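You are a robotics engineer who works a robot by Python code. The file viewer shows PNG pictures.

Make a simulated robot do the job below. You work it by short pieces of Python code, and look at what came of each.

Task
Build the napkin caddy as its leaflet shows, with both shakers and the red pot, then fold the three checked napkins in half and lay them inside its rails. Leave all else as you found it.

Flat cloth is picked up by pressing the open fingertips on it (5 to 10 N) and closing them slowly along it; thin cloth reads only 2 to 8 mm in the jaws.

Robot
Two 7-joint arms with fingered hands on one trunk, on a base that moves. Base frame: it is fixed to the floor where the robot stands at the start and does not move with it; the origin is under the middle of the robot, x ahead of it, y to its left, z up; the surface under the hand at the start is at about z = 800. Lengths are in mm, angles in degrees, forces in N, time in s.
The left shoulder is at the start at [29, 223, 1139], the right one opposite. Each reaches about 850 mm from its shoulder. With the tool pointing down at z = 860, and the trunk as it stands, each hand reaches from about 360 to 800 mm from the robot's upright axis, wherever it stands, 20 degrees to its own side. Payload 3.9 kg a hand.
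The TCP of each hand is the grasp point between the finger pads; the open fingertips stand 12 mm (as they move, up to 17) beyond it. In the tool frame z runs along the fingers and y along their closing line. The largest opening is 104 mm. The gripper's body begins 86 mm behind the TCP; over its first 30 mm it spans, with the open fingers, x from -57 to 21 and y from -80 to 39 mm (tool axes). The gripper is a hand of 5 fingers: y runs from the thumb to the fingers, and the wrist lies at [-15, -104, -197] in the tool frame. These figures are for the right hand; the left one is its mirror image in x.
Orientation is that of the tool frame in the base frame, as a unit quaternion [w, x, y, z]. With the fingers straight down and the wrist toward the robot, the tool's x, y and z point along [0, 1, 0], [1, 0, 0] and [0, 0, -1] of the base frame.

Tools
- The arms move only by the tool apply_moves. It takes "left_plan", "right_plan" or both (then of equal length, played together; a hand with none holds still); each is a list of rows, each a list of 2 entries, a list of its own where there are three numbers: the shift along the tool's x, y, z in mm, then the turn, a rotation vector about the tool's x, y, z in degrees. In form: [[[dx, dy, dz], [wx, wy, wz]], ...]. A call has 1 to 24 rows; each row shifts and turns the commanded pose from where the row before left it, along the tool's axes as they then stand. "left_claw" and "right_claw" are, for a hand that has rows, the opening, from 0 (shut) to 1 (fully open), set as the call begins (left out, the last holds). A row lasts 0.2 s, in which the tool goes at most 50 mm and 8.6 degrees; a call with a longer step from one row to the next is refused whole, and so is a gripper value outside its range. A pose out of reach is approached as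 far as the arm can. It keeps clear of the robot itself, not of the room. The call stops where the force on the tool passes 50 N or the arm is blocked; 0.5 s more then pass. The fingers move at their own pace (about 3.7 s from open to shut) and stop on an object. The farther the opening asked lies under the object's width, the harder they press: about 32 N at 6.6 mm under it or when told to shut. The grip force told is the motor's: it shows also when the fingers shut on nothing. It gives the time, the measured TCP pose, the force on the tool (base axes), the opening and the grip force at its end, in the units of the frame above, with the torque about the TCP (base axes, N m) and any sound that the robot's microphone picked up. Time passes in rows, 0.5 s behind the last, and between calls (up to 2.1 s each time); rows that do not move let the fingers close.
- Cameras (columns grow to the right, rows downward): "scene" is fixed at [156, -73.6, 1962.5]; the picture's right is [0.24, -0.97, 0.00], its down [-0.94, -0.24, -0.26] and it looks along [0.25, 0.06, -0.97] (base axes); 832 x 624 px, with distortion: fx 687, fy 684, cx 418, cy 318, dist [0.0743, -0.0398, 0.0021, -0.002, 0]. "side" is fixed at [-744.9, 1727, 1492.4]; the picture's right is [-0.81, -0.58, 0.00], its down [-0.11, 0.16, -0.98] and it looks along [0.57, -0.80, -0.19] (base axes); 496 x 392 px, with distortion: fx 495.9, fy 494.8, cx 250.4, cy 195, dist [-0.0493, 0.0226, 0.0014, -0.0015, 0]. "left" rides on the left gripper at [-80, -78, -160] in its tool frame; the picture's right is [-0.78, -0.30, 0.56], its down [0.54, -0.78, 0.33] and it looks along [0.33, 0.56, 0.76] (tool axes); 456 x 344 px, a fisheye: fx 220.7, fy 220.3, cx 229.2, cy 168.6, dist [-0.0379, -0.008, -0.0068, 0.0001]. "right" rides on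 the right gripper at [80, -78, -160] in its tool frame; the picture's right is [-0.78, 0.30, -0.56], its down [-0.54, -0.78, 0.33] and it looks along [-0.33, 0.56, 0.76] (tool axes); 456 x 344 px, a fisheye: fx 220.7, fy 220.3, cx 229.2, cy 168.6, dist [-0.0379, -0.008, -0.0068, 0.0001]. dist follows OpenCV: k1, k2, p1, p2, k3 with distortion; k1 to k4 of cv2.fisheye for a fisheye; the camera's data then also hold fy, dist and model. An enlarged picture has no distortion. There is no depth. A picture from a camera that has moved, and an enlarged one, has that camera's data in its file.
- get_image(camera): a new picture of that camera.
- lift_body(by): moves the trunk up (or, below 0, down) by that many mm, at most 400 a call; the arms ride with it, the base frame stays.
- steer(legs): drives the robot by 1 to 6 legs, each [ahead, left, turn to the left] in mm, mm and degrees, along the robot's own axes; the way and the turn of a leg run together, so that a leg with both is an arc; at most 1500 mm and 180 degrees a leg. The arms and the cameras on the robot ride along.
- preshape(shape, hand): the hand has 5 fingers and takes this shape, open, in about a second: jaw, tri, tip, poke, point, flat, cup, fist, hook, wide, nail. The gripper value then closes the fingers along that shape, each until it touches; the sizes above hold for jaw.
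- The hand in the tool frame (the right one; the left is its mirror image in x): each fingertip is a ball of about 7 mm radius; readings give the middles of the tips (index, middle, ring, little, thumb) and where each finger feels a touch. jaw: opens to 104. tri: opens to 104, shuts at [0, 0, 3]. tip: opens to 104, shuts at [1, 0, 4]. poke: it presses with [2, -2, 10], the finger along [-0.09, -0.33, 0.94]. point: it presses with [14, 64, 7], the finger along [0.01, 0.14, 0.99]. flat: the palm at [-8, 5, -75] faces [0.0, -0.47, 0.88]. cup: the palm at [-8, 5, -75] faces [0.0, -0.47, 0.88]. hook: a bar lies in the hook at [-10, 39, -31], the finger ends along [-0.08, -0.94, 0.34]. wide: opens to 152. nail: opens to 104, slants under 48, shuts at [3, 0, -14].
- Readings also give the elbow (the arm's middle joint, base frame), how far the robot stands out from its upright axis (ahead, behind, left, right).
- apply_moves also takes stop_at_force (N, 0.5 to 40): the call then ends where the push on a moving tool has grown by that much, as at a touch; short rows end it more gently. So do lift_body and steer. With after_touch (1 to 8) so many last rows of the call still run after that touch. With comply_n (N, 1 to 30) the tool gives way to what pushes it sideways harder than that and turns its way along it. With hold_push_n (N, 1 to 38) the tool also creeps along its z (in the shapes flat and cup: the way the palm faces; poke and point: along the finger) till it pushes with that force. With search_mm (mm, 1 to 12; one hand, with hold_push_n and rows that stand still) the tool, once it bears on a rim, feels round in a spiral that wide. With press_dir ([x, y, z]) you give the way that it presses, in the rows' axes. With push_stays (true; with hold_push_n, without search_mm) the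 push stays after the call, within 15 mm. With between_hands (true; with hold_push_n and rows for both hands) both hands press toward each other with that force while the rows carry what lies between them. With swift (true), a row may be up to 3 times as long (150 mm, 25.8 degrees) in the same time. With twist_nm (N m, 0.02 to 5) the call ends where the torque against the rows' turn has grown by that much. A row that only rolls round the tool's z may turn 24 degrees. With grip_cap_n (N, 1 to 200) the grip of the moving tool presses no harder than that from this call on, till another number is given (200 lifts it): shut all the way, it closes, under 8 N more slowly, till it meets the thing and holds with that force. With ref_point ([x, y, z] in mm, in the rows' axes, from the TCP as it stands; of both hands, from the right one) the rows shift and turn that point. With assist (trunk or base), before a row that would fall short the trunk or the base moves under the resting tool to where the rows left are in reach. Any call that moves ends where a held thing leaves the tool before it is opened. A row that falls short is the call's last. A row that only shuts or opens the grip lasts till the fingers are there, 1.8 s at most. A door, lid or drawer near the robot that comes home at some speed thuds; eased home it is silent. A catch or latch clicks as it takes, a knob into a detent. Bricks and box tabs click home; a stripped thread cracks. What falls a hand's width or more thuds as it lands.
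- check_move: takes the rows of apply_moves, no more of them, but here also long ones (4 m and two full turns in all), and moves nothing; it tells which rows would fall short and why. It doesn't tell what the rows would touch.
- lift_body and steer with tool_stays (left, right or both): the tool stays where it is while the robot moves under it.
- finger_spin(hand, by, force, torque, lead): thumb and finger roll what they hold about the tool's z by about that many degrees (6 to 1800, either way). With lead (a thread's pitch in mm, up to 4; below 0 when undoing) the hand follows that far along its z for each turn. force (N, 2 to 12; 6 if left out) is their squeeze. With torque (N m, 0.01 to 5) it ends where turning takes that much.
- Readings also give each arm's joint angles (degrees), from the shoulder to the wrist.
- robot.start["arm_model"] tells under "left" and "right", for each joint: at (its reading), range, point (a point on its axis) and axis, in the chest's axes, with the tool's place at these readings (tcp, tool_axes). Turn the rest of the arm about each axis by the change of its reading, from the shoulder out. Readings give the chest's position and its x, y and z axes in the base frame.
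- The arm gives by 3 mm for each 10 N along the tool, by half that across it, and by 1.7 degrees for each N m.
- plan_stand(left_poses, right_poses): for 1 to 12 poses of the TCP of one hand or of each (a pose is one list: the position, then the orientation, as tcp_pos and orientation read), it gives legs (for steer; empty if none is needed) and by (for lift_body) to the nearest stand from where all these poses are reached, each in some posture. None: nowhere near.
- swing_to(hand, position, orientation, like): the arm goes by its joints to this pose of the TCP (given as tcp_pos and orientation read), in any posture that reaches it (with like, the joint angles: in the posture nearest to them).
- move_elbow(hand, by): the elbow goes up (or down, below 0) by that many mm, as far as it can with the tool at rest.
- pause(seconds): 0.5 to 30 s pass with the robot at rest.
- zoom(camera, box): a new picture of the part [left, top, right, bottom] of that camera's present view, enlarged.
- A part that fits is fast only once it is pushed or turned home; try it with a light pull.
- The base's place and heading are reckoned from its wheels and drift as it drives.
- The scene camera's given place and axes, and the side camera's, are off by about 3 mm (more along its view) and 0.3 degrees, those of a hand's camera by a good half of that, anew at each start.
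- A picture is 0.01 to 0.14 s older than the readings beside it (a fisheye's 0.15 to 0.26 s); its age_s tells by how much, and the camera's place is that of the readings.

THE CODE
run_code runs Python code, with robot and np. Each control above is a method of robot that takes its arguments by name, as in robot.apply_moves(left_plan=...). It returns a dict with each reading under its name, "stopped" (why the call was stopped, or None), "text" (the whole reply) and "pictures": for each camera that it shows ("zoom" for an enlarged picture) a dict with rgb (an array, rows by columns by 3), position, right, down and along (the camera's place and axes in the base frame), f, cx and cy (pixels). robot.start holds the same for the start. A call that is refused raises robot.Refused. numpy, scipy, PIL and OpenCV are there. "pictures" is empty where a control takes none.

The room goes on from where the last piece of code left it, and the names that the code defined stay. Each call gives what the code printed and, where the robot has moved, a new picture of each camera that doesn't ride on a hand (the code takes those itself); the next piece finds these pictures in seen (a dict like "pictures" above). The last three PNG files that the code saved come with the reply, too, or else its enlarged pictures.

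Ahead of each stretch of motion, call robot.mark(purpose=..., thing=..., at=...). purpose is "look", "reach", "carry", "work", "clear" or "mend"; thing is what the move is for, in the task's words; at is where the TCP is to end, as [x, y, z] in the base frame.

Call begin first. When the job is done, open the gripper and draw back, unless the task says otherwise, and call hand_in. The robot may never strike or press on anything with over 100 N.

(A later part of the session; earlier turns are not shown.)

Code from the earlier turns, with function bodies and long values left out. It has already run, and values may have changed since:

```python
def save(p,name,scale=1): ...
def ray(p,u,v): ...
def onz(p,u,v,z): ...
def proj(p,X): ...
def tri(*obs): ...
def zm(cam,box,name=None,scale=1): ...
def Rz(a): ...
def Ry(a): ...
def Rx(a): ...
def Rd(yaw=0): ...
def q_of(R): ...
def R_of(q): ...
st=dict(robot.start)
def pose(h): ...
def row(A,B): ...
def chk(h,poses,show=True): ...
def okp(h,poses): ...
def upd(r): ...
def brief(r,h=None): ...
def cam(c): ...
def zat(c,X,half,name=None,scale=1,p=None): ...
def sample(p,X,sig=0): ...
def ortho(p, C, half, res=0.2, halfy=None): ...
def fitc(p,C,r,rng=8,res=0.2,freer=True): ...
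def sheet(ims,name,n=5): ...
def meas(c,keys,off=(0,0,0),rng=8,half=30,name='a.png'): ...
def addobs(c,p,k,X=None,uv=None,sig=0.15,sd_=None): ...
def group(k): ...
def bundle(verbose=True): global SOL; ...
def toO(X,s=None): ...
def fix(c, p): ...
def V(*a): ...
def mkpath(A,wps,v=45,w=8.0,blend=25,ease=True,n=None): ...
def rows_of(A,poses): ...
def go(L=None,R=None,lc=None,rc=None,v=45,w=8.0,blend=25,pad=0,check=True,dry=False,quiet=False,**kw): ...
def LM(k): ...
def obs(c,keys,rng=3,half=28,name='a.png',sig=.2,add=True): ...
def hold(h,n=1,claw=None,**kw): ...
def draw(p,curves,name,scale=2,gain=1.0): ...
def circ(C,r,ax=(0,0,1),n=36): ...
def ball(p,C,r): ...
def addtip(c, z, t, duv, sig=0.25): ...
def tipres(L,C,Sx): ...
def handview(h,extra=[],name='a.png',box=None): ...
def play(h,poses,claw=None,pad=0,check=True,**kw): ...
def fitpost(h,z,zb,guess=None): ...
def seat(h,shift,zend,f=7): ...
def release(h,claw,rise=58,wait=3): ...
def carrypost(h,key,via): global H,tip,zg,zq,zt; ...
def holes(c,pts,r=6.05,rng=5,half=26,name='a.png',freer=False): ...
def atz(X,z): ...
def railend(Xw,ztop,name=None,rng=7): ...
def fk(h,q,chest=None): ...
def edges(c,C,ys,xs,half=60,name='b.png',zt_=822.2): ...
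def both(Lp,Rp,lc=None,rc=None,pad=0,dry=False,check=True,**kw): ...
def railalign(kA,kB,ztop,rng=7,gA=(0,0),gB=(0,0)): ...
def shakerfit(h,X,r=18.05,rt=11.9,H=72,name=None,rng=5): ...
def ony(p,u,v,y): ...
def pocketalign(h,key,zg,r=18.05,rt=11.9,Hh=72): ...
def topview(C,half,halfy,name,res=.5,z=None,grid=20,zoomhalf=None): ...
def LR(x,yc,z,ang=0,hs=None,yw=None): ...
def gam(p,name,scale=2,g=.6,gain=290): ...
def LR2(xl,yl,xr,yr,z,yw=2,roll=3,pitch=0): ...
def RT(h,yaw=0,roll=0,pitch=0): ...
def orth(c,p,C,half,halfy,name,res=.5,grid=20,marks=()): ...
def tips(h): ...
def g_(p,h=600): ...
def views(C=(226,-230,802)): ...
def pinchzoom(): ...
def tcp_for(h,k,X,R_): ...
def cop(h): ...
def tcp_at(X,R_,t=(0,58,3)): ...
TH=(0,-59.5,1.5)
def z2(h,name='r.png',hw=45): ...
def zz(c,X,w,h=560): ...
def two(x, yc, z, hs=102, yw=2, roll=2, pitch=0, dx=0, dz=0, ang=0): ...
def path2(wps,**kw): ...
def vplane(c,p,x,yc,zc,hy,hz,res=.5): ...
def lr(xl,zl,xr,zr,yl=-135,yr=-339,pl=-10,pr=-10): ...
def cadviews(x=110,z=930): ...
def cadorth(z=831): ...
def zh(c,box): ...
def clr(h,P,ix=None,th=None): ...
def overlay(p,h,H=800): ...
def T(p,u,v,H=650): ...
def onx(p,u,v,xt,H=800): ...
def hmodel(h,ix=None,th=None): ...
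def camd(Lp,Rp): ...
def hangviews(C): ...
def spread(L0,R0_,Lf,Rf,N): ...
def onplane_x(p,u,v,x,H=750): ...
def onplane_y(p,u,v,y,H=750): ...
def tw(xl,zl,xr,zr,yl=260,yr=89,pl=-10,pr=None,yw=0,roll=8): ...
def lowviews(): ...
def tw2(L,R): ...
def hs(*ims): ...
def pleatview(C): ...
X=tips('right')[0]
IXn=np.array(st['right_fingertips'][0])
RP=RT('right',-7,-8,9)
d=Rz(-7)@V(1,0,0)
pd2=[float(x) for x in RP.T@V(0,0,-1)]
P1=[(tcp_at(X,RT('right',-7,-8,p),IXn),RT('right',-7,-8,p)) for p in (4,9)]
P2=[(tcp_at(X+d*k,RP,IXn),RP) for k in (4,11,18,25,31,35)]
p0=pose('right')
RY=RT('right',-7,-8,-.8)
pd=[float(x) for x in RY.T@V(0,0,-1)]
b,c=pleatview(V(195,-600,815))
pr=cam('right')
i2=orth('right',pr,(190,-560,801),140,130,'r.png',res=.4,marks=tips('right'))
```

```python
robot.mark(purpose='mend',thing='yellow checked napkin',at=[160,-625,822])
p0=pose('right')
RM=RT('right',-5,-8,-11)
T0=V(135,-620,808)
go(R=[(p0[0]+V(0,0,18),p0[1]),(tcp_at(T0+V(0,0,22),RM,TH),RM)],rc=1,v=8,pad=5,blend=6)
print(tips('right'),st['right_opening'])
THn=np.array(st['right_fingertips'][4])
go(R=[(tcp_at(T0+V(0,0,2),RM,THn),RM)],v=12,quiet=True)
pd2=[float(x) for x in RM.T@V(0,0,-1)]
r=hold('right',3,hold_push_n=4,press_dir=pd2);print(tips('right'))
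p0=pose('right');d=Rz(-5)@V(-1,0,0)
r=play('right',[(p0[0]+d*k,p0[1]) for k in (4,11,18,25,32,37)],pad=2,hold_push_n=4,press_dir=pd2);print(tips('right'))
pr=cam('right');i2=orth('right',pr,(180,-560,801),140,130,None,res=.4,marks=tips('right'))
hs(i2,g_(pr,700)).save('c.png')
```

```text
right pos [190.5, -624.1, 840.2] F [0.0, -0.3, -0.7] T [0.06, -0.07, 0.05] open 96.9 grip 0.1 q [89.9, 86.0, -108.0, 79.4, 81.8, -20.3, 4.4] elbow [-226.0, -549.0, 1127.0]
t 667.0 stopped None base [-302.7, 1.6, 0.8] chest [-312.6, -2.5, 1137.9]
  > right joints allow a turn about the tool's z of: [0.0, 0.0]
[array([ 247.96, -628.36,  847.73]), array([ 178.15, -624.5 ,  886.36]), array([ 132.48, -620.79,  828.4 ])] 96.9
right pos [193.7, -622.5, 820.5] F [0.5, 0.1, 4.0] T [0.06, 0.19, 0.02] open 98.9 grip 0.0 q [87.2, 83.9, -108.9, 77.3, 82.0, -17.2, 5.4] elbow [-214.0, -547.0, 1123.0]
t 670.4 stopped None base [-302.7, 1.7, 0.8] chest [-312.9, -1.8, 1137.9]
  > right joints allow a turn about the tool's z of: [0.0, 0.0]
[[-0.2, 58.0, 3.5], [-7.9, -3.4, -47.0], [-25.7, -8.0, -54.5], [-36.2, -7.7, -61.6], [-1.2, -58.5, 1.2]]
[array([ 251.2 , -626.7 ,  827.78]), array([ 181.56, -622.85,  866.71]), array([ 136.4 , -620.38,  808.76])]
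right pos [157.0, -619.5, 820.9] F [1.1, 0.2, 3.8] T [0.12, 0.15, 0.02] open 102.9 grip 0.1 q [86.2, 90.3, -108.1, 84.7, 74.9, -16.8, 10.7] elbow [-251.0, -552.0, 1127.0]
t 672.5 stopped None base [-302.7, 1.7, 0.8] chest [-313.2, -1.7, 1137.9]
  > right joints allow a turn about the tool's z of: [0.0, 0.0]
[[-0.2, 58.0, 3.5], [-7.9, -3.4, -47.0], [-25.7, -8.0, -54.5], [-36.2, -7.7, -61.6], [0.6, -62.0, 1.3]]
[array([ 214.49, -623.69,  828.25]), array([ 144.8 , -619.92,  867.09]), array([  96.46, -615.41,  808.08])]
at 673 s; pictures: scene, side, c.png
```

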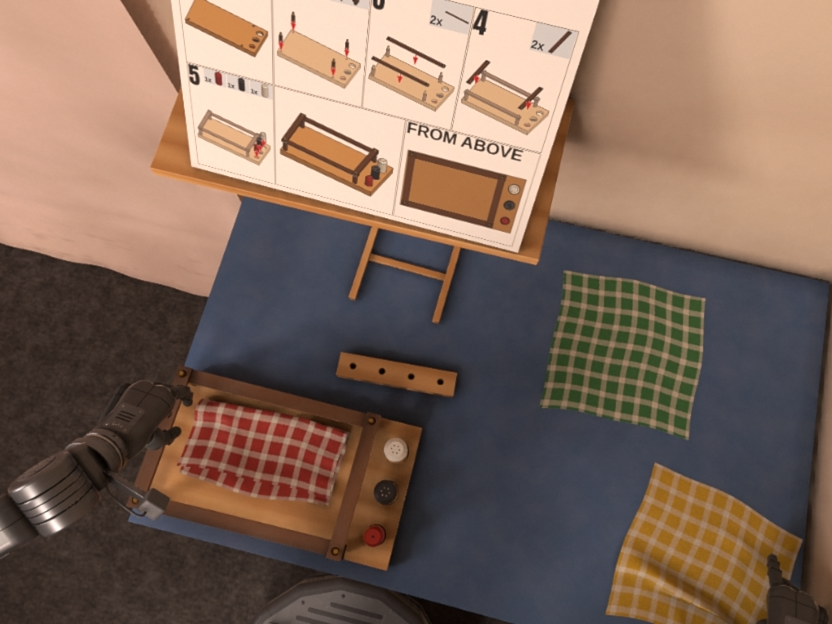

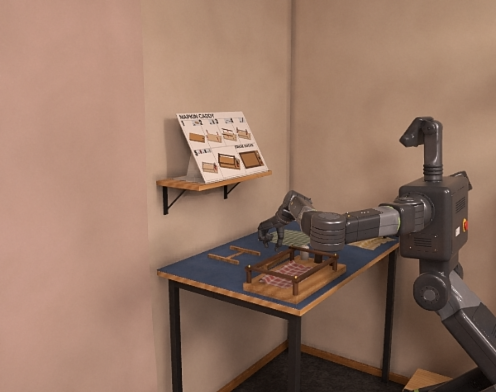

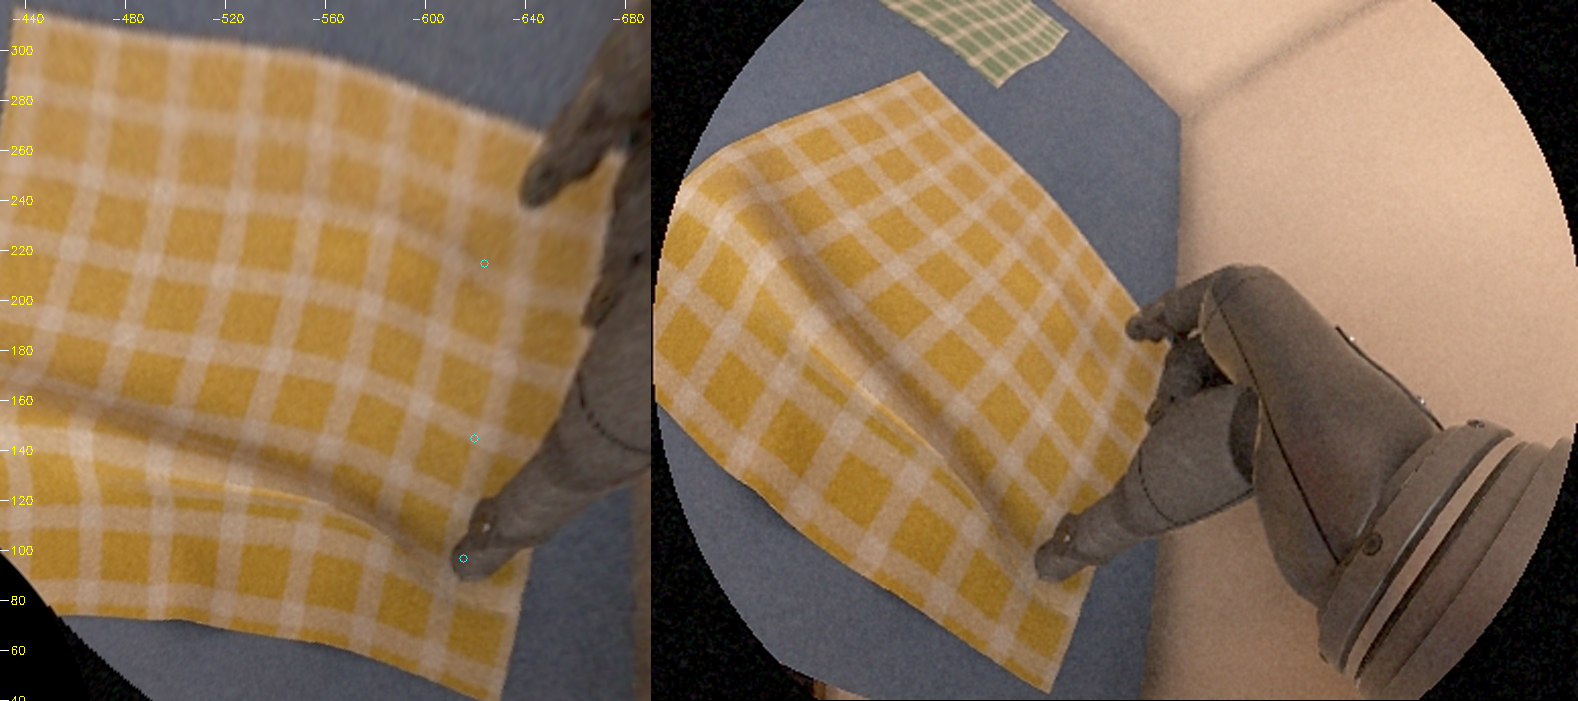

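```python
b=fix('right',zm('right',[140,190,280,340])); b2=fix('right',zm('right',[170,110,290,250])); c=fix('scene',zat('scene',V(170,-560,805),85))
hs(g_(b,800),g_(b2,800)).save('c.png');hs(g_(c,800)).save('r.png')
```

```text
at 673 s; pictures: c.png, r.png
```

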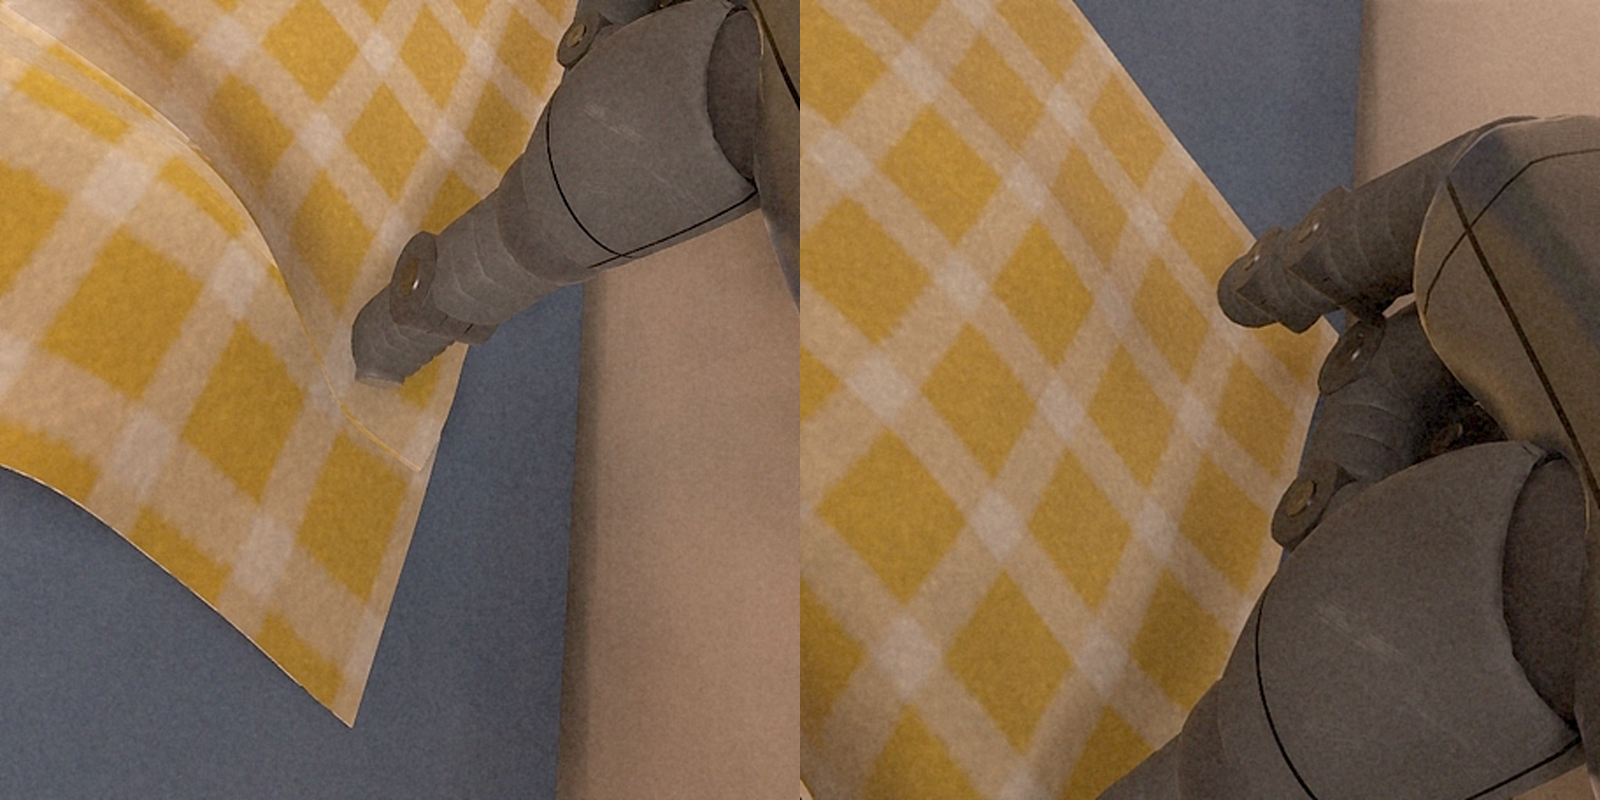

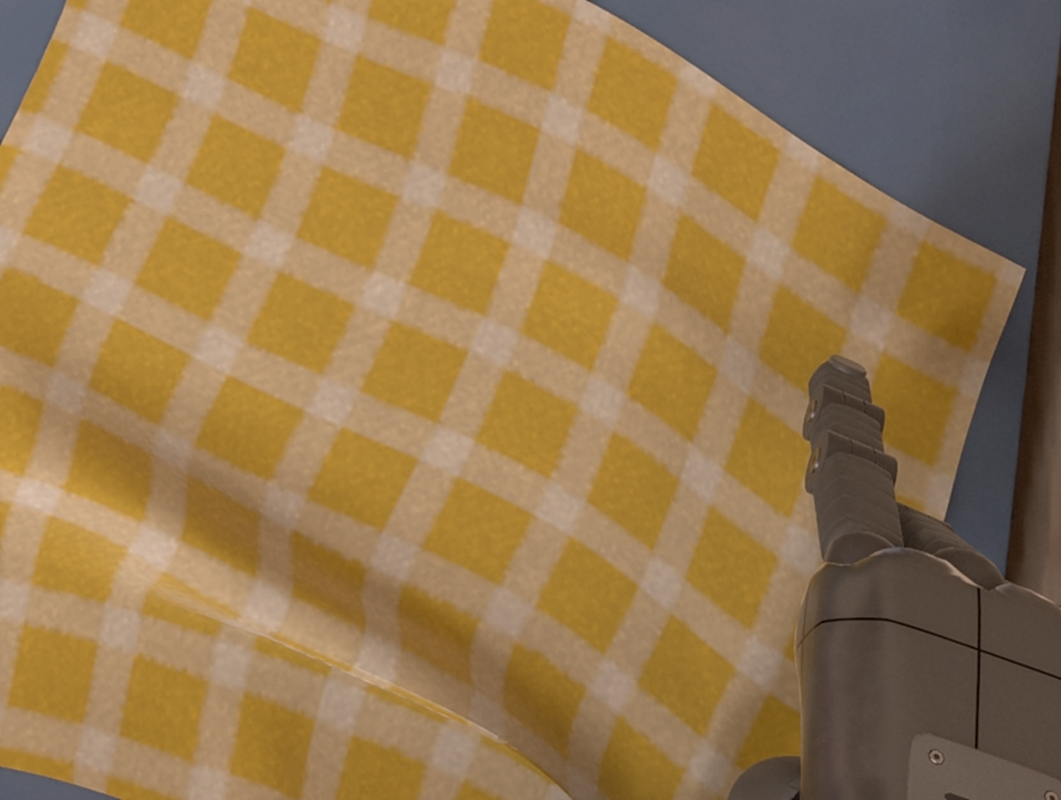

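```python
robot.mark(purpose='work',thing='yellow checked napkin',at=[195,-622,821])
p0=pose('right');d=Rz(-4)@V(1,0,0)
r=play('right',[(p0[0]+d*k,p0[1]) for k in (4,11,18,25,32,38)],pad=2,hold_push_n=4,press_dir=pd2);print(tips('right'))
pr=cam('right');i2=orth('right',pr,(180,-560,801),140,130,None,res=.4,marks=tips('right'))
b=fix('right',zm('right',[120,130,320,330]))
hs(i2,g_(b,700)).save('c.png');c=fix('scene',zat('scene',V(190,-560,805),85));hs(g_(c,800)).save('r.png')
```

```text
right pos [194.1, -622.5, 819.2] F [0.2, -1.2, 2.6] T [0.06, 0.08, 0.09] open 98.9 grip 0.2 q [85.6, 83.8, -107.2, 77.1, 81.8, -17.3, 5.3] elbow [-214.0, -547.0, 1122.0]
t 674.7 stopped None base [-302.7, 1.6, 0.8] chest [-312.9, -2.2, 1137.9]
  > right joints allow a turn about the tool's z of: [0.0, 0.0]
[[-0.2, 58.0, 3.5], [-7.9, -3.4, -47.0], [-25.7, -8.0, -54.5], [-36.2, -7.7, -61.6], [-0.6, -60.1, 0.5]]
[array([ 251.61, -626.63,  826.39]), array([ 182.02, -622.93,  865.43]), array([ 135.15, -619.65,  807.84])]
at 675 s; pictures: scene, side, c.png, r.png
```

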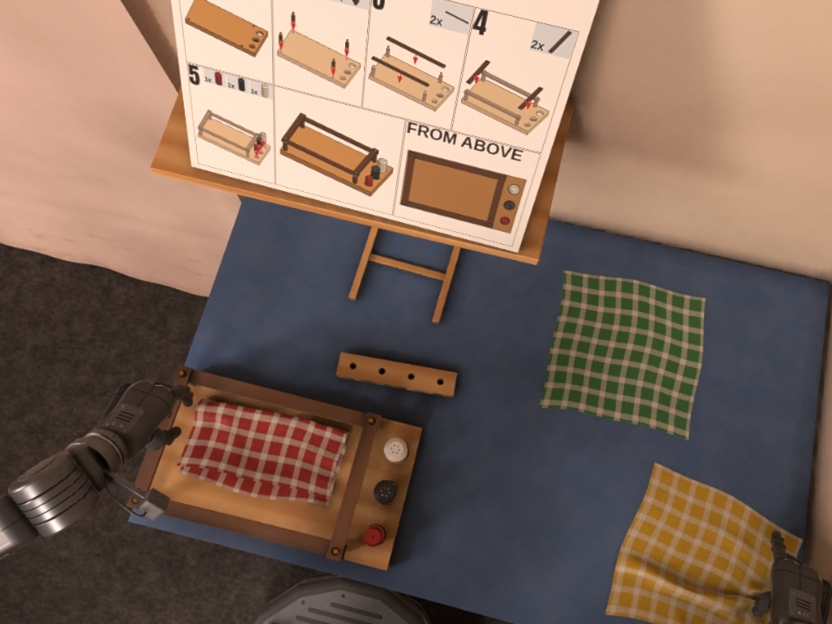

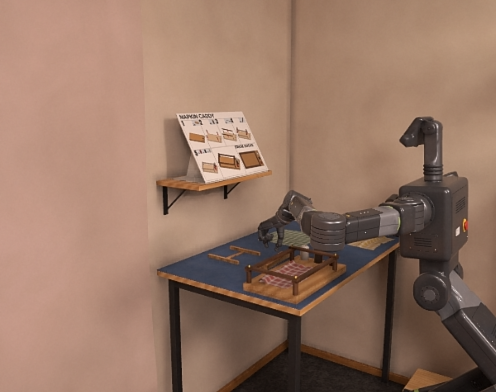

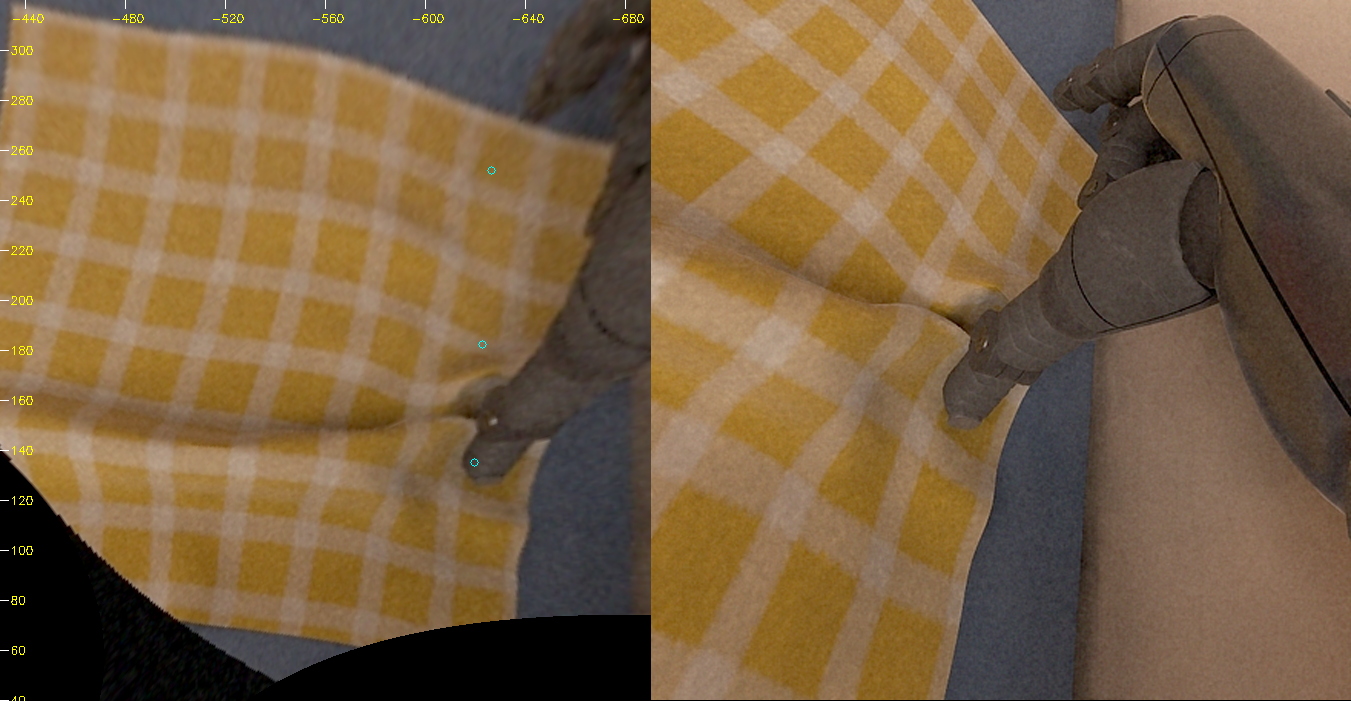

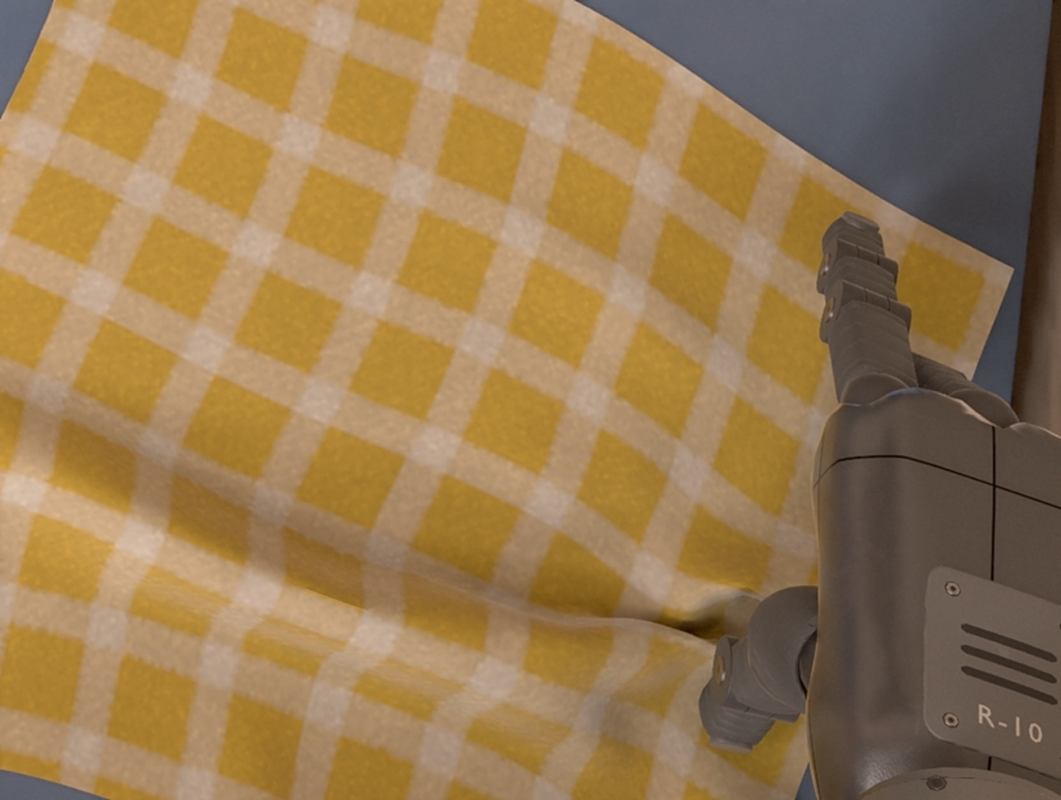

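```python
robot.mark(purpose='mend',thing='yellow checked napkin',at=[245,-630,822])
p0=pose('right');IXn=np.array(st['right_fingertips'][0])
RP=RT('right',-5,-8,12);X=V(252,-633,808)
go(R=[(p0[0]+V(0,-1,13),RT('right',-5,-8,-3)),(tcp_at(X+V(0,0,10),RP,IXn),RP),(tcp_at(X+V(0,0,2),RP,IXn),RP)],v=10,w=6,blend=4,quiet=True)
pd2=[float(x) for x in RP.T@V(0,0,-1)]
r=hold('right',3,hold_push_n=4,press_dir=pd2);print(tips('right'))
p0=pose('right');d=Rz(12)@V(1,0,0)
r=play('right',[(p0[0]+d*k,p0[1]) for k in (4,12,20,28,36,44,50)],pad=2,hold_push_n=4,press_dir=pd2);print(tips('right'))
pr=cam('right');i2=orth('right',pr,(190,-560,801),140,130,None,res=.4,marks=tips('right'))
c=fix('scene',zat('scene',V(200,-540,805),100));hs(i2,g_(c,700)).save('c.png')
```

```text
right pos [197.5, -626.0, 821.1] F [0.0, 0.6, 4.6] T [-0.07, -0.26, 0.01] open 100.9 grip 0.1 q [88.8, 71.7, -103.4, 60.5, 91.9, -46.5, -5.2] elbow [-147.0, -528.0, 1120.0]
t 677.5 stopped None base [-302.7, 1.7, 0.8] chest [-312.9, -1.8, 1137.8]
  > right joints allow a turn about the tool's z of: [110.0, -40.0]
[[-0.2, 55.8, 3.0], [-7.9, -3.4, -47.0], [-25.7, -8.0, -54.5], [-36.2, -7.7, -61.6], [-0.2, -59.9, 1.7]]
[array([ 251.32, -632.97,  807.79]), array([ 202.88, -627.81,  868.54]), array([ 138.7 , -619.51,  830.66])]
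right pos [245.3, -616.3, 820.2] F [-2.6, 0.1, 3.4] T [-0.08, -0.16, -0.03] open 104.1 grip 0.1 q [86.6, 61.5, -100.6, 46.8, 95.4, -48.3, -9.7] elbow [-96.0, -501.0, 1109.0]
t 679.5 stopped None base [-302.7, 1.6, 0.8] chest [-312.8, -1.8, 1137.8]
  > right joints allow a turn about the tool's z of: [90.0, -20.0]
[[-0.2, 58.7, 2.4], [-7.9, -3.4, -47.0], [-25.7, -8.0, -54.5], [-36.2, -7.7, -61.6], [-0.2, -59.9, 1.7]]
[array([ 302.  , -623.65,  806.69]), array([ 250.89, -618.05,  867.62]), array([ 186.55, -609.7 ,  830.01])]
at 679 s; pictures: scene, side, c.png
```

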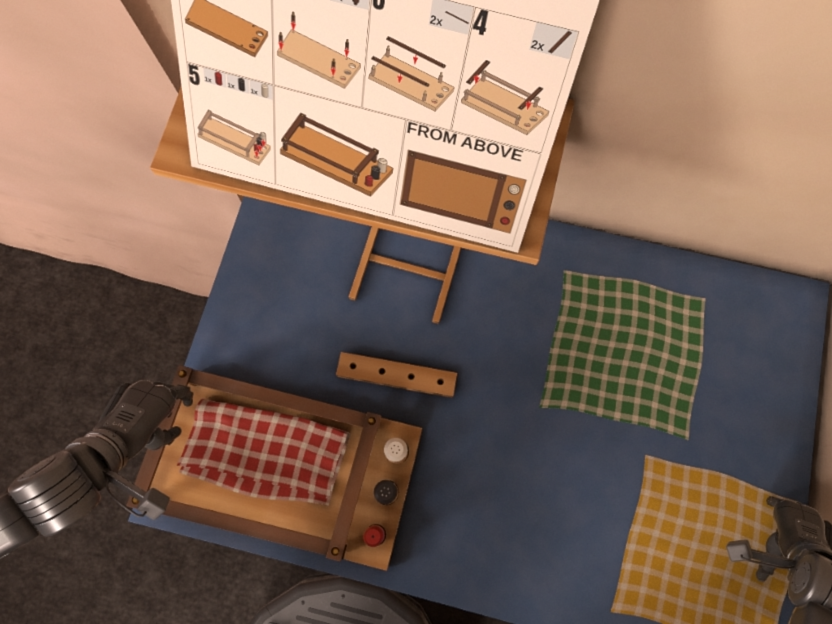

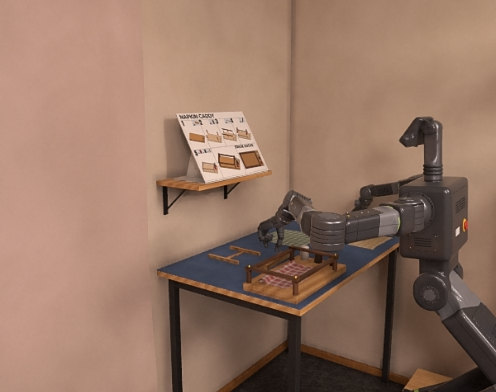

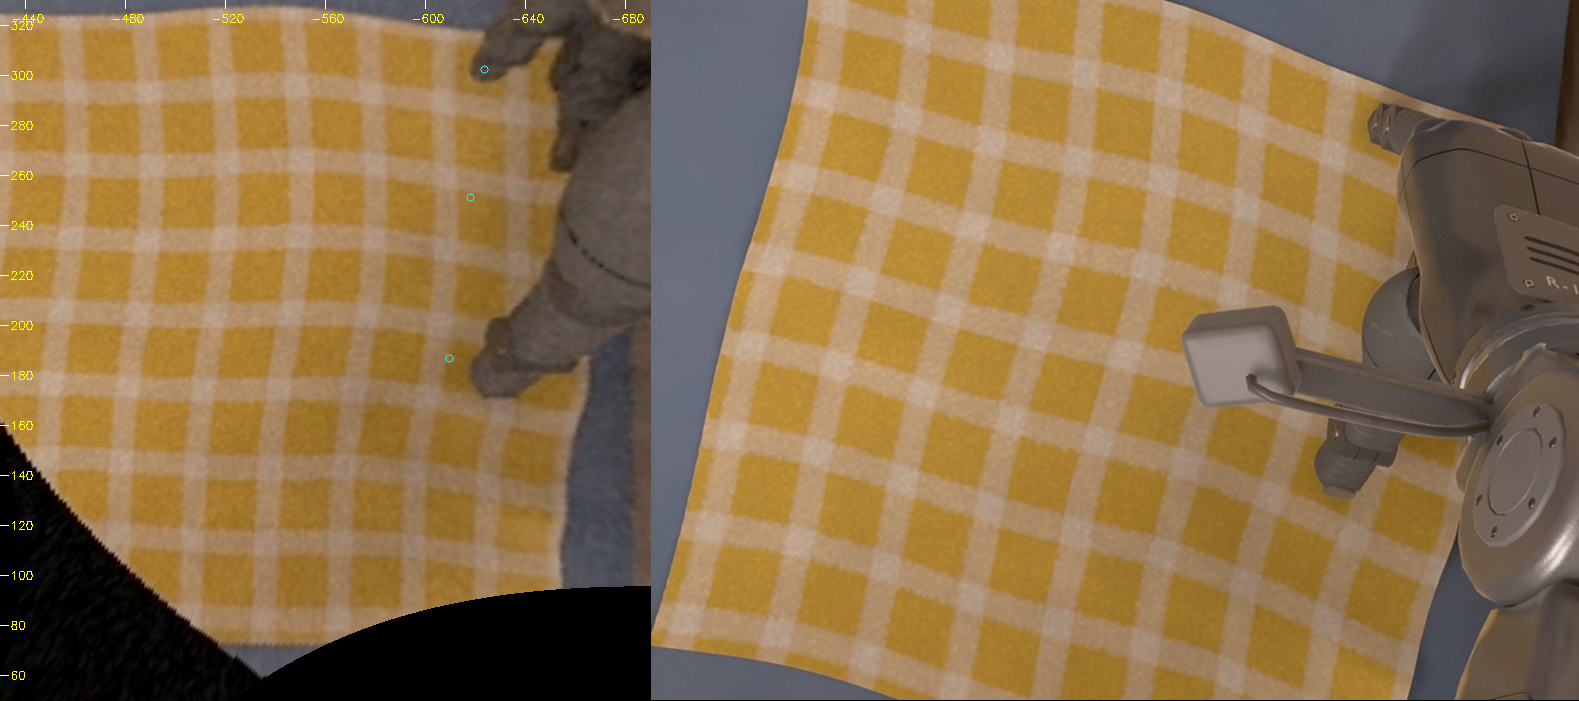

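```python
robot.mark(purpose='work',thing='yellow checked napkin',at=[140,-628,816])
p0=pose('right');IXn=V(-0.2,57.8,2.6)
RP=RT('right',-6,-12,7);X=V(235,-636,808)
go(R=[(p0[0]+V(0,0,14),p0[1]),(tcp_at(X+V(6,0,14),RP,IXn),RP),(tcp_at(X+V(0,0,9),RP,IXn),RP)],v=16,w=6,blend=5,pad=2,quiet=True)
print(tips('right'))
pr=cam('right');i2=orth('right',pr,(200,-600,801),120,90,None,res=.34,marks=tips('right'))
hs(i2).save('c.png')
```

```text
[array([ 236.28, -634.6 ,  814.39]), array([ 181.89, -625.82,  871.76]), array([ 119.7 , -620.36,  830.21])]
at 682 s; pictures: scene, side, c.png
```

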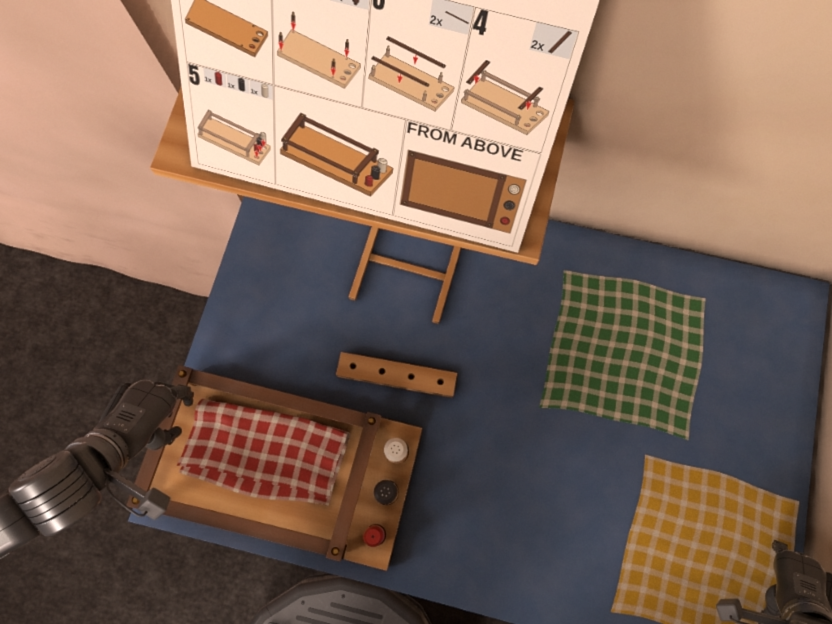

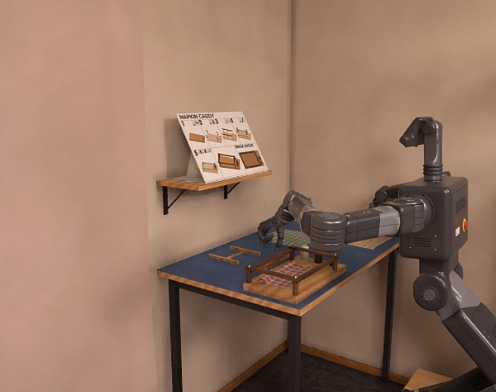

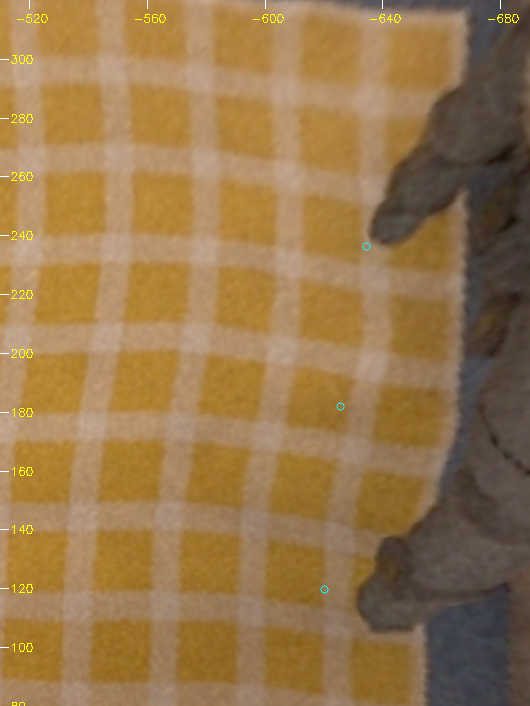

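```python
p0=pose('right');pd2=[float(x) for x in p0[1].T@V(0,0,-1)]
go(R=[(p0[0]+V(-1,-1,-3),p0[1])],v=12,quiet=True)
r=hold('right',3,hold_push_n=4,press_dir=pd2);print(tips('right'))
p0=pose('right');d=Rz(-7)@V(-1,0,0)
r=play('right',[(p0[0]+d*k,p0[1]) for k in (3,9,15,21,27,32,36)],pad=2,hold_push_n=4,press_dir=pd2);print(tips('right'))
b,c=pleatview(V(185,-605,815))
pr=cam('right');i2=orth('right',pr,(190,-570,801),140,130,'r.png',res=.4,marks=tips('right'))
```

```text
right pos [177.3, -628.1, 816.8] F [0.2, 0.4, 0.9] T [-0.04, -0.07, 0.02] open 96.0 grip 0.1 q [87.2, 78.0, -102.7, 71.4, 80.1, -42.0, 4.6] elbow [-181.0, -539.0, 1121.0]
t 686.7 stopped None base [-302.7, 1.6, 0.8] chest [-312.7, -2.1, 1137.9]
  > right joints allow a turn about the tool's z of: [130.0, -50.0]
[[-0.1, 59.3, 2.2], [-7.9, -3.4, -47.0], [-25.7, -8.0, -54.5], [-36.2, -7.7, -61.6], [-0.2, -59.9, 1.7]]
[array([ 235.31, -636.07,  807.21]), array([ 180.16, -626.52,  864.47]), array([ 118.09, -621.08,  822.74])]
right pos [144.2, -623.7, 816.8] F [3.9, -0.7, 5.2] T [-0.06, -0.39, -0.02] open 96.0 grip 0.1 q [86.4, 84.6, -102.3, 80.4, 75.3, -40.9, 9.0] elbow [-217.0, -548.0, 1125.0]
t 688.9 stopped None base [-302.7, 1.6, 0.8] chest [-312.7, -1.9, 1137.9]
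  > right joints allow a turn about the tool's z of: [140.0, -70.0]
[[1.0, 54.6, 2.9], [-7.9, -3.4, -47.0], [-25.7, -8.0, -54.5], [-36.2, -7.7, -61.6], [-0.2, -59.9, 1.7]]
[array([ 197.73, -630.23,  807.75]), array([ 146.31, -622.  ,  864.5 ]), array([  84.91, -616.6 ,  821.8 ])]
at 692 s; pictures: scene, side, c.png, r.png
```

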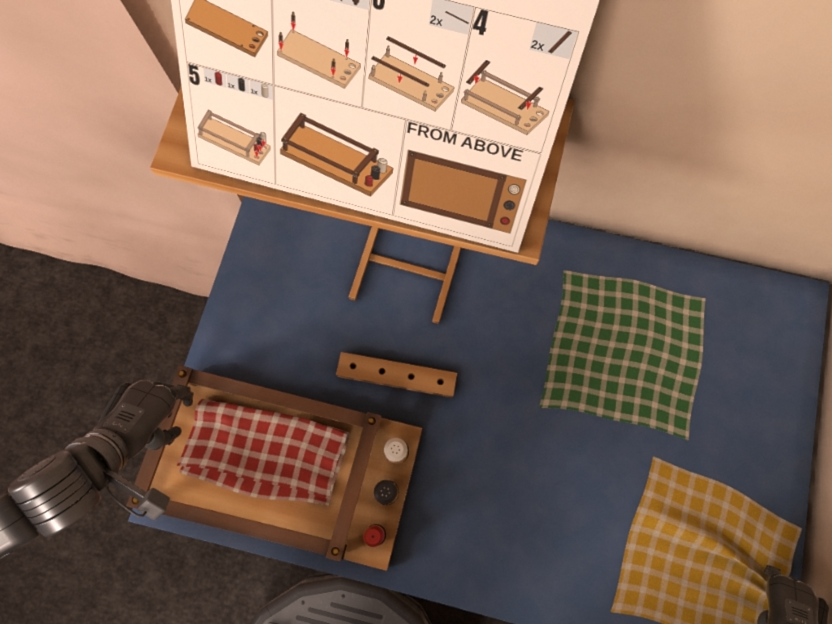

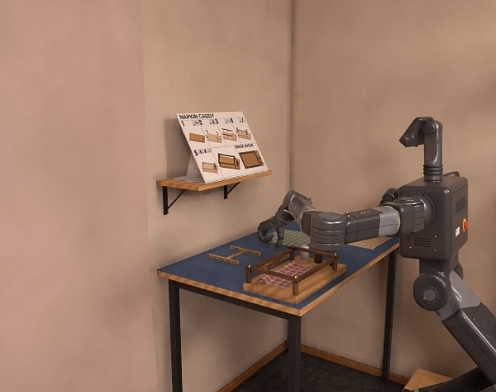

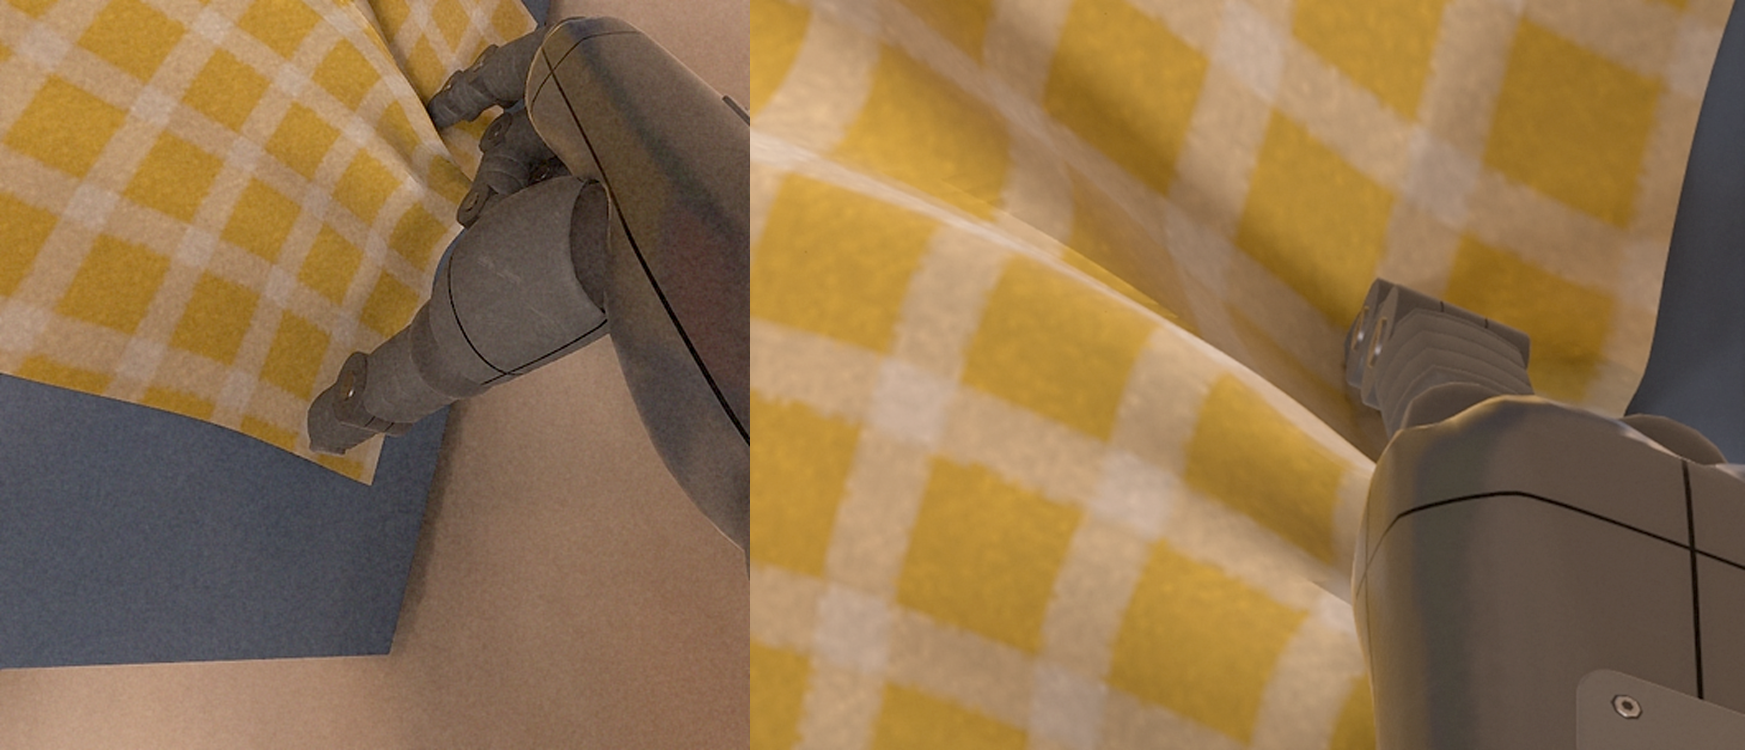

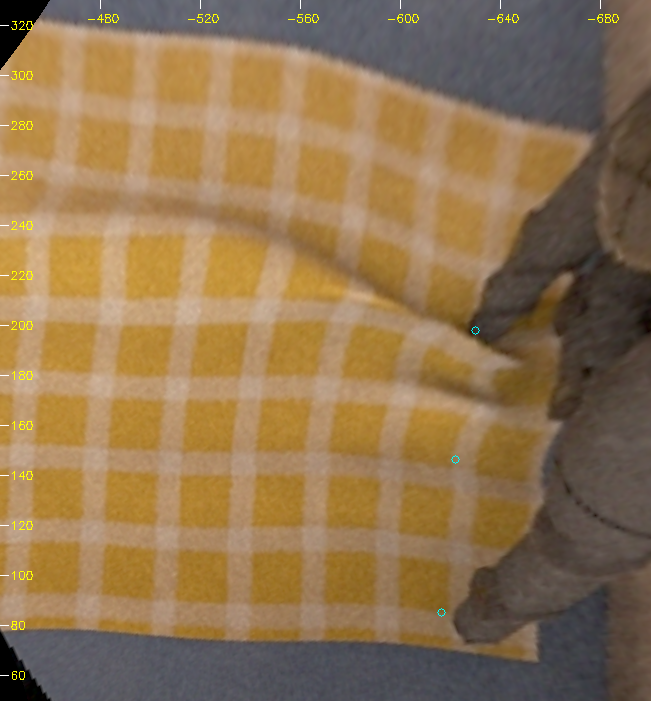

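```python
b=fix('right',zm('right',[195,130,265,200])); c=fix('scene',zat('scene',V(190,-610,810),28))
hs(g_(b,800),g_(c,800)).save('c.png')
```

```text
at 695 s; pictures: c.png
```

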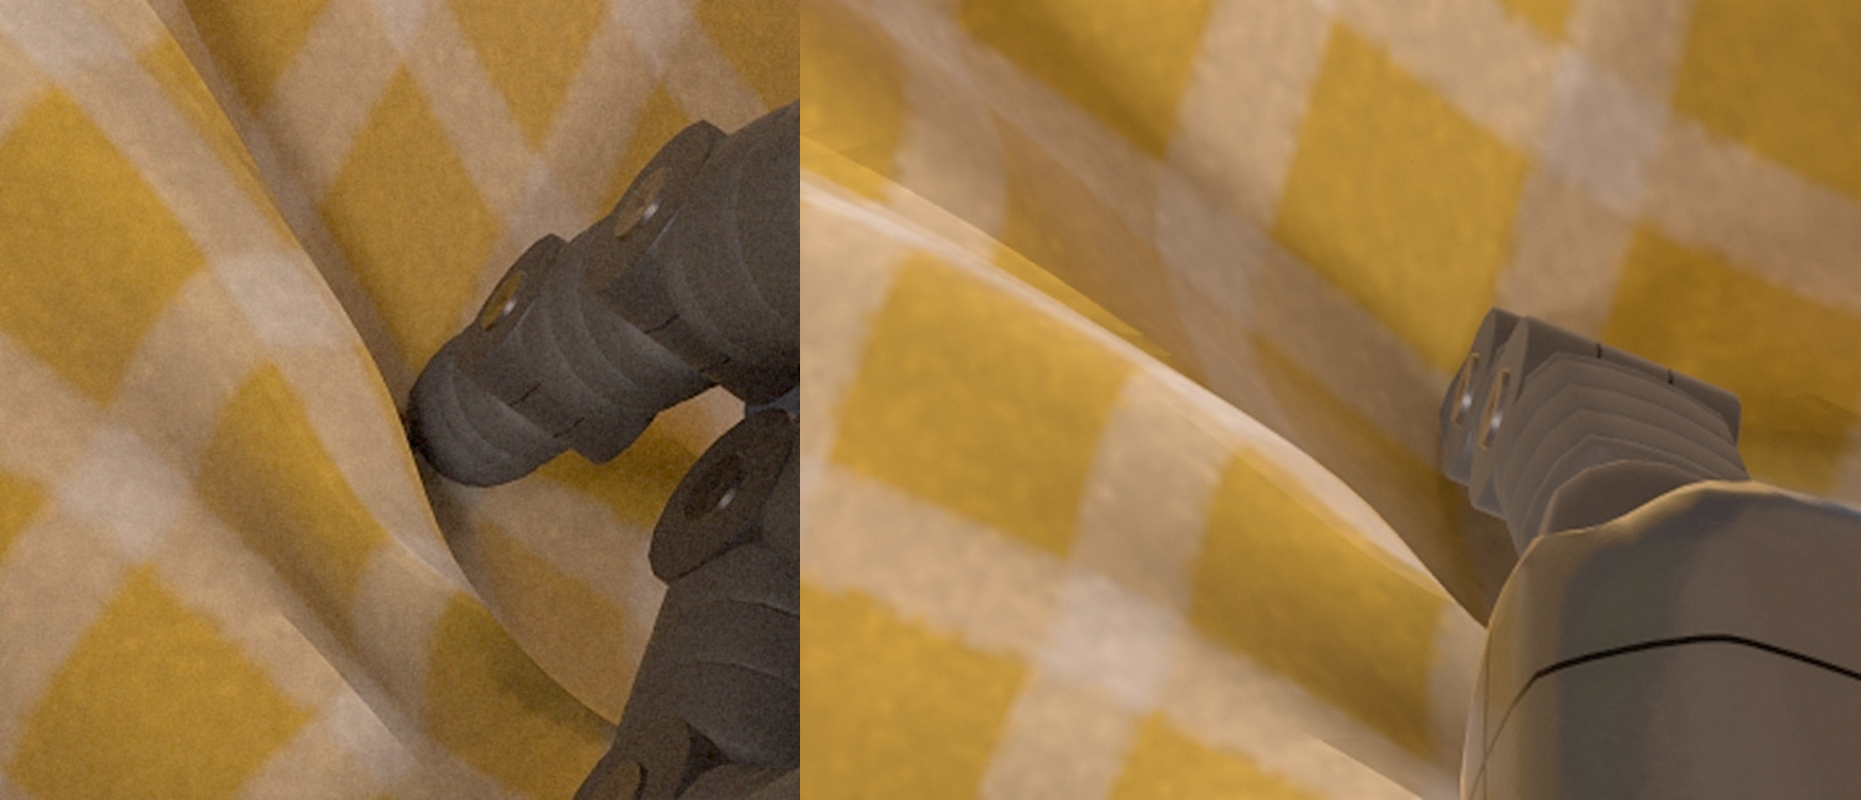

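```python
for nm,A_,B_ in [('127x7',(275,295),(380,398)),('97x7',(120,490),(310,650)),('127x6',(60,15),(75,215)),('crest8 left border',(392,538),(650,590)),('187x8',(530,195),(800,135))]:
    print(nm,tri(T(b,*A_,800),T(c,*B_,800)))
for z in (808,812,816): print(z,onz(*T(b,450,575,800),z),onz(*T(b,365,725,800),z))
```

```text
127x7 (array([ 189.4, -601.7,  812. ]), [0.8, 0.8])
97x7 (array([ 168.9, -599. ,  807.3]), [0.7, 0.7])
127x6 (array([ 197.7, -574.4,  812.9]), [0.2, 0.2])
crest8 left border (array([ 180.3, -627.3,  805.2]), [0.0, 0.0])
187x8 (array([ 219.8, -633.5,  804.3]), [2.2, 2.2])
808 [ 179.09 -632.63  808.  ] [ 162.63 -628.66  808.  ]
812 [ 177.03 -629.38  812.  ] [ 160.98 -625.51  812.  ]
816 [ 174.96 -626.12  816.  ] [ 159.33 -622.35  816.  ]
at 695 s; pictures: none, as the robot has not moved
```

```python
robot.mark(purpose='reach',thing='yellow checked napkin',at=[179,-620,813])
p0=pose('right')
go(R=[(p0[0]+V(2,0,16),p0[1])],v=16,quiet=True)
RG=RT('right',-15,-10,0)
go(R=[(V(160,-622,834),RT('right',-10,-11,3)),(V(179,-620,832),RG)],rc=.17,v=4,pad=4)
if st['right_opening']>22: hold('right',2)
print(tips('right'))
b=fix('right',zm('right',[195,170,275,250])); c=fix('scene',zat('scene',V(185,-605,810),28))
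hs(g_(b,800),g_(c,800)).save('c.png')
pr=cam('right');i2=orth('right',pr,(190,-600,806),70,80,'r.png',res=.2,marks=tips('right'),grid=10)
```

```text
right pos [178.7, -619.4, 831.1] F [0.0, 0.3, -0.7] T [-0.03, -0.03, 0.0] open 18.0 grip 0.0 q [85.9, 82.2, -100.3, 80.5, 65.8, -39.8, 25.7] elbow [-204.0, -545.0, 1123.0]
t 699.7 stopped None base [-302.7, 1.6, 0.8] chest [-312.5, -2.5, 1137.9]
  > right joints allow a turn about the tool's z of: [130.0, -70.0]
[array([ 194.12, -623.24,  826.54]), array([ 175.59, -619.01,  878.96]), array([ 161.91, -615.56,  827.59])]
at 700 s; pictures: scene, side, c.png, r.png
```

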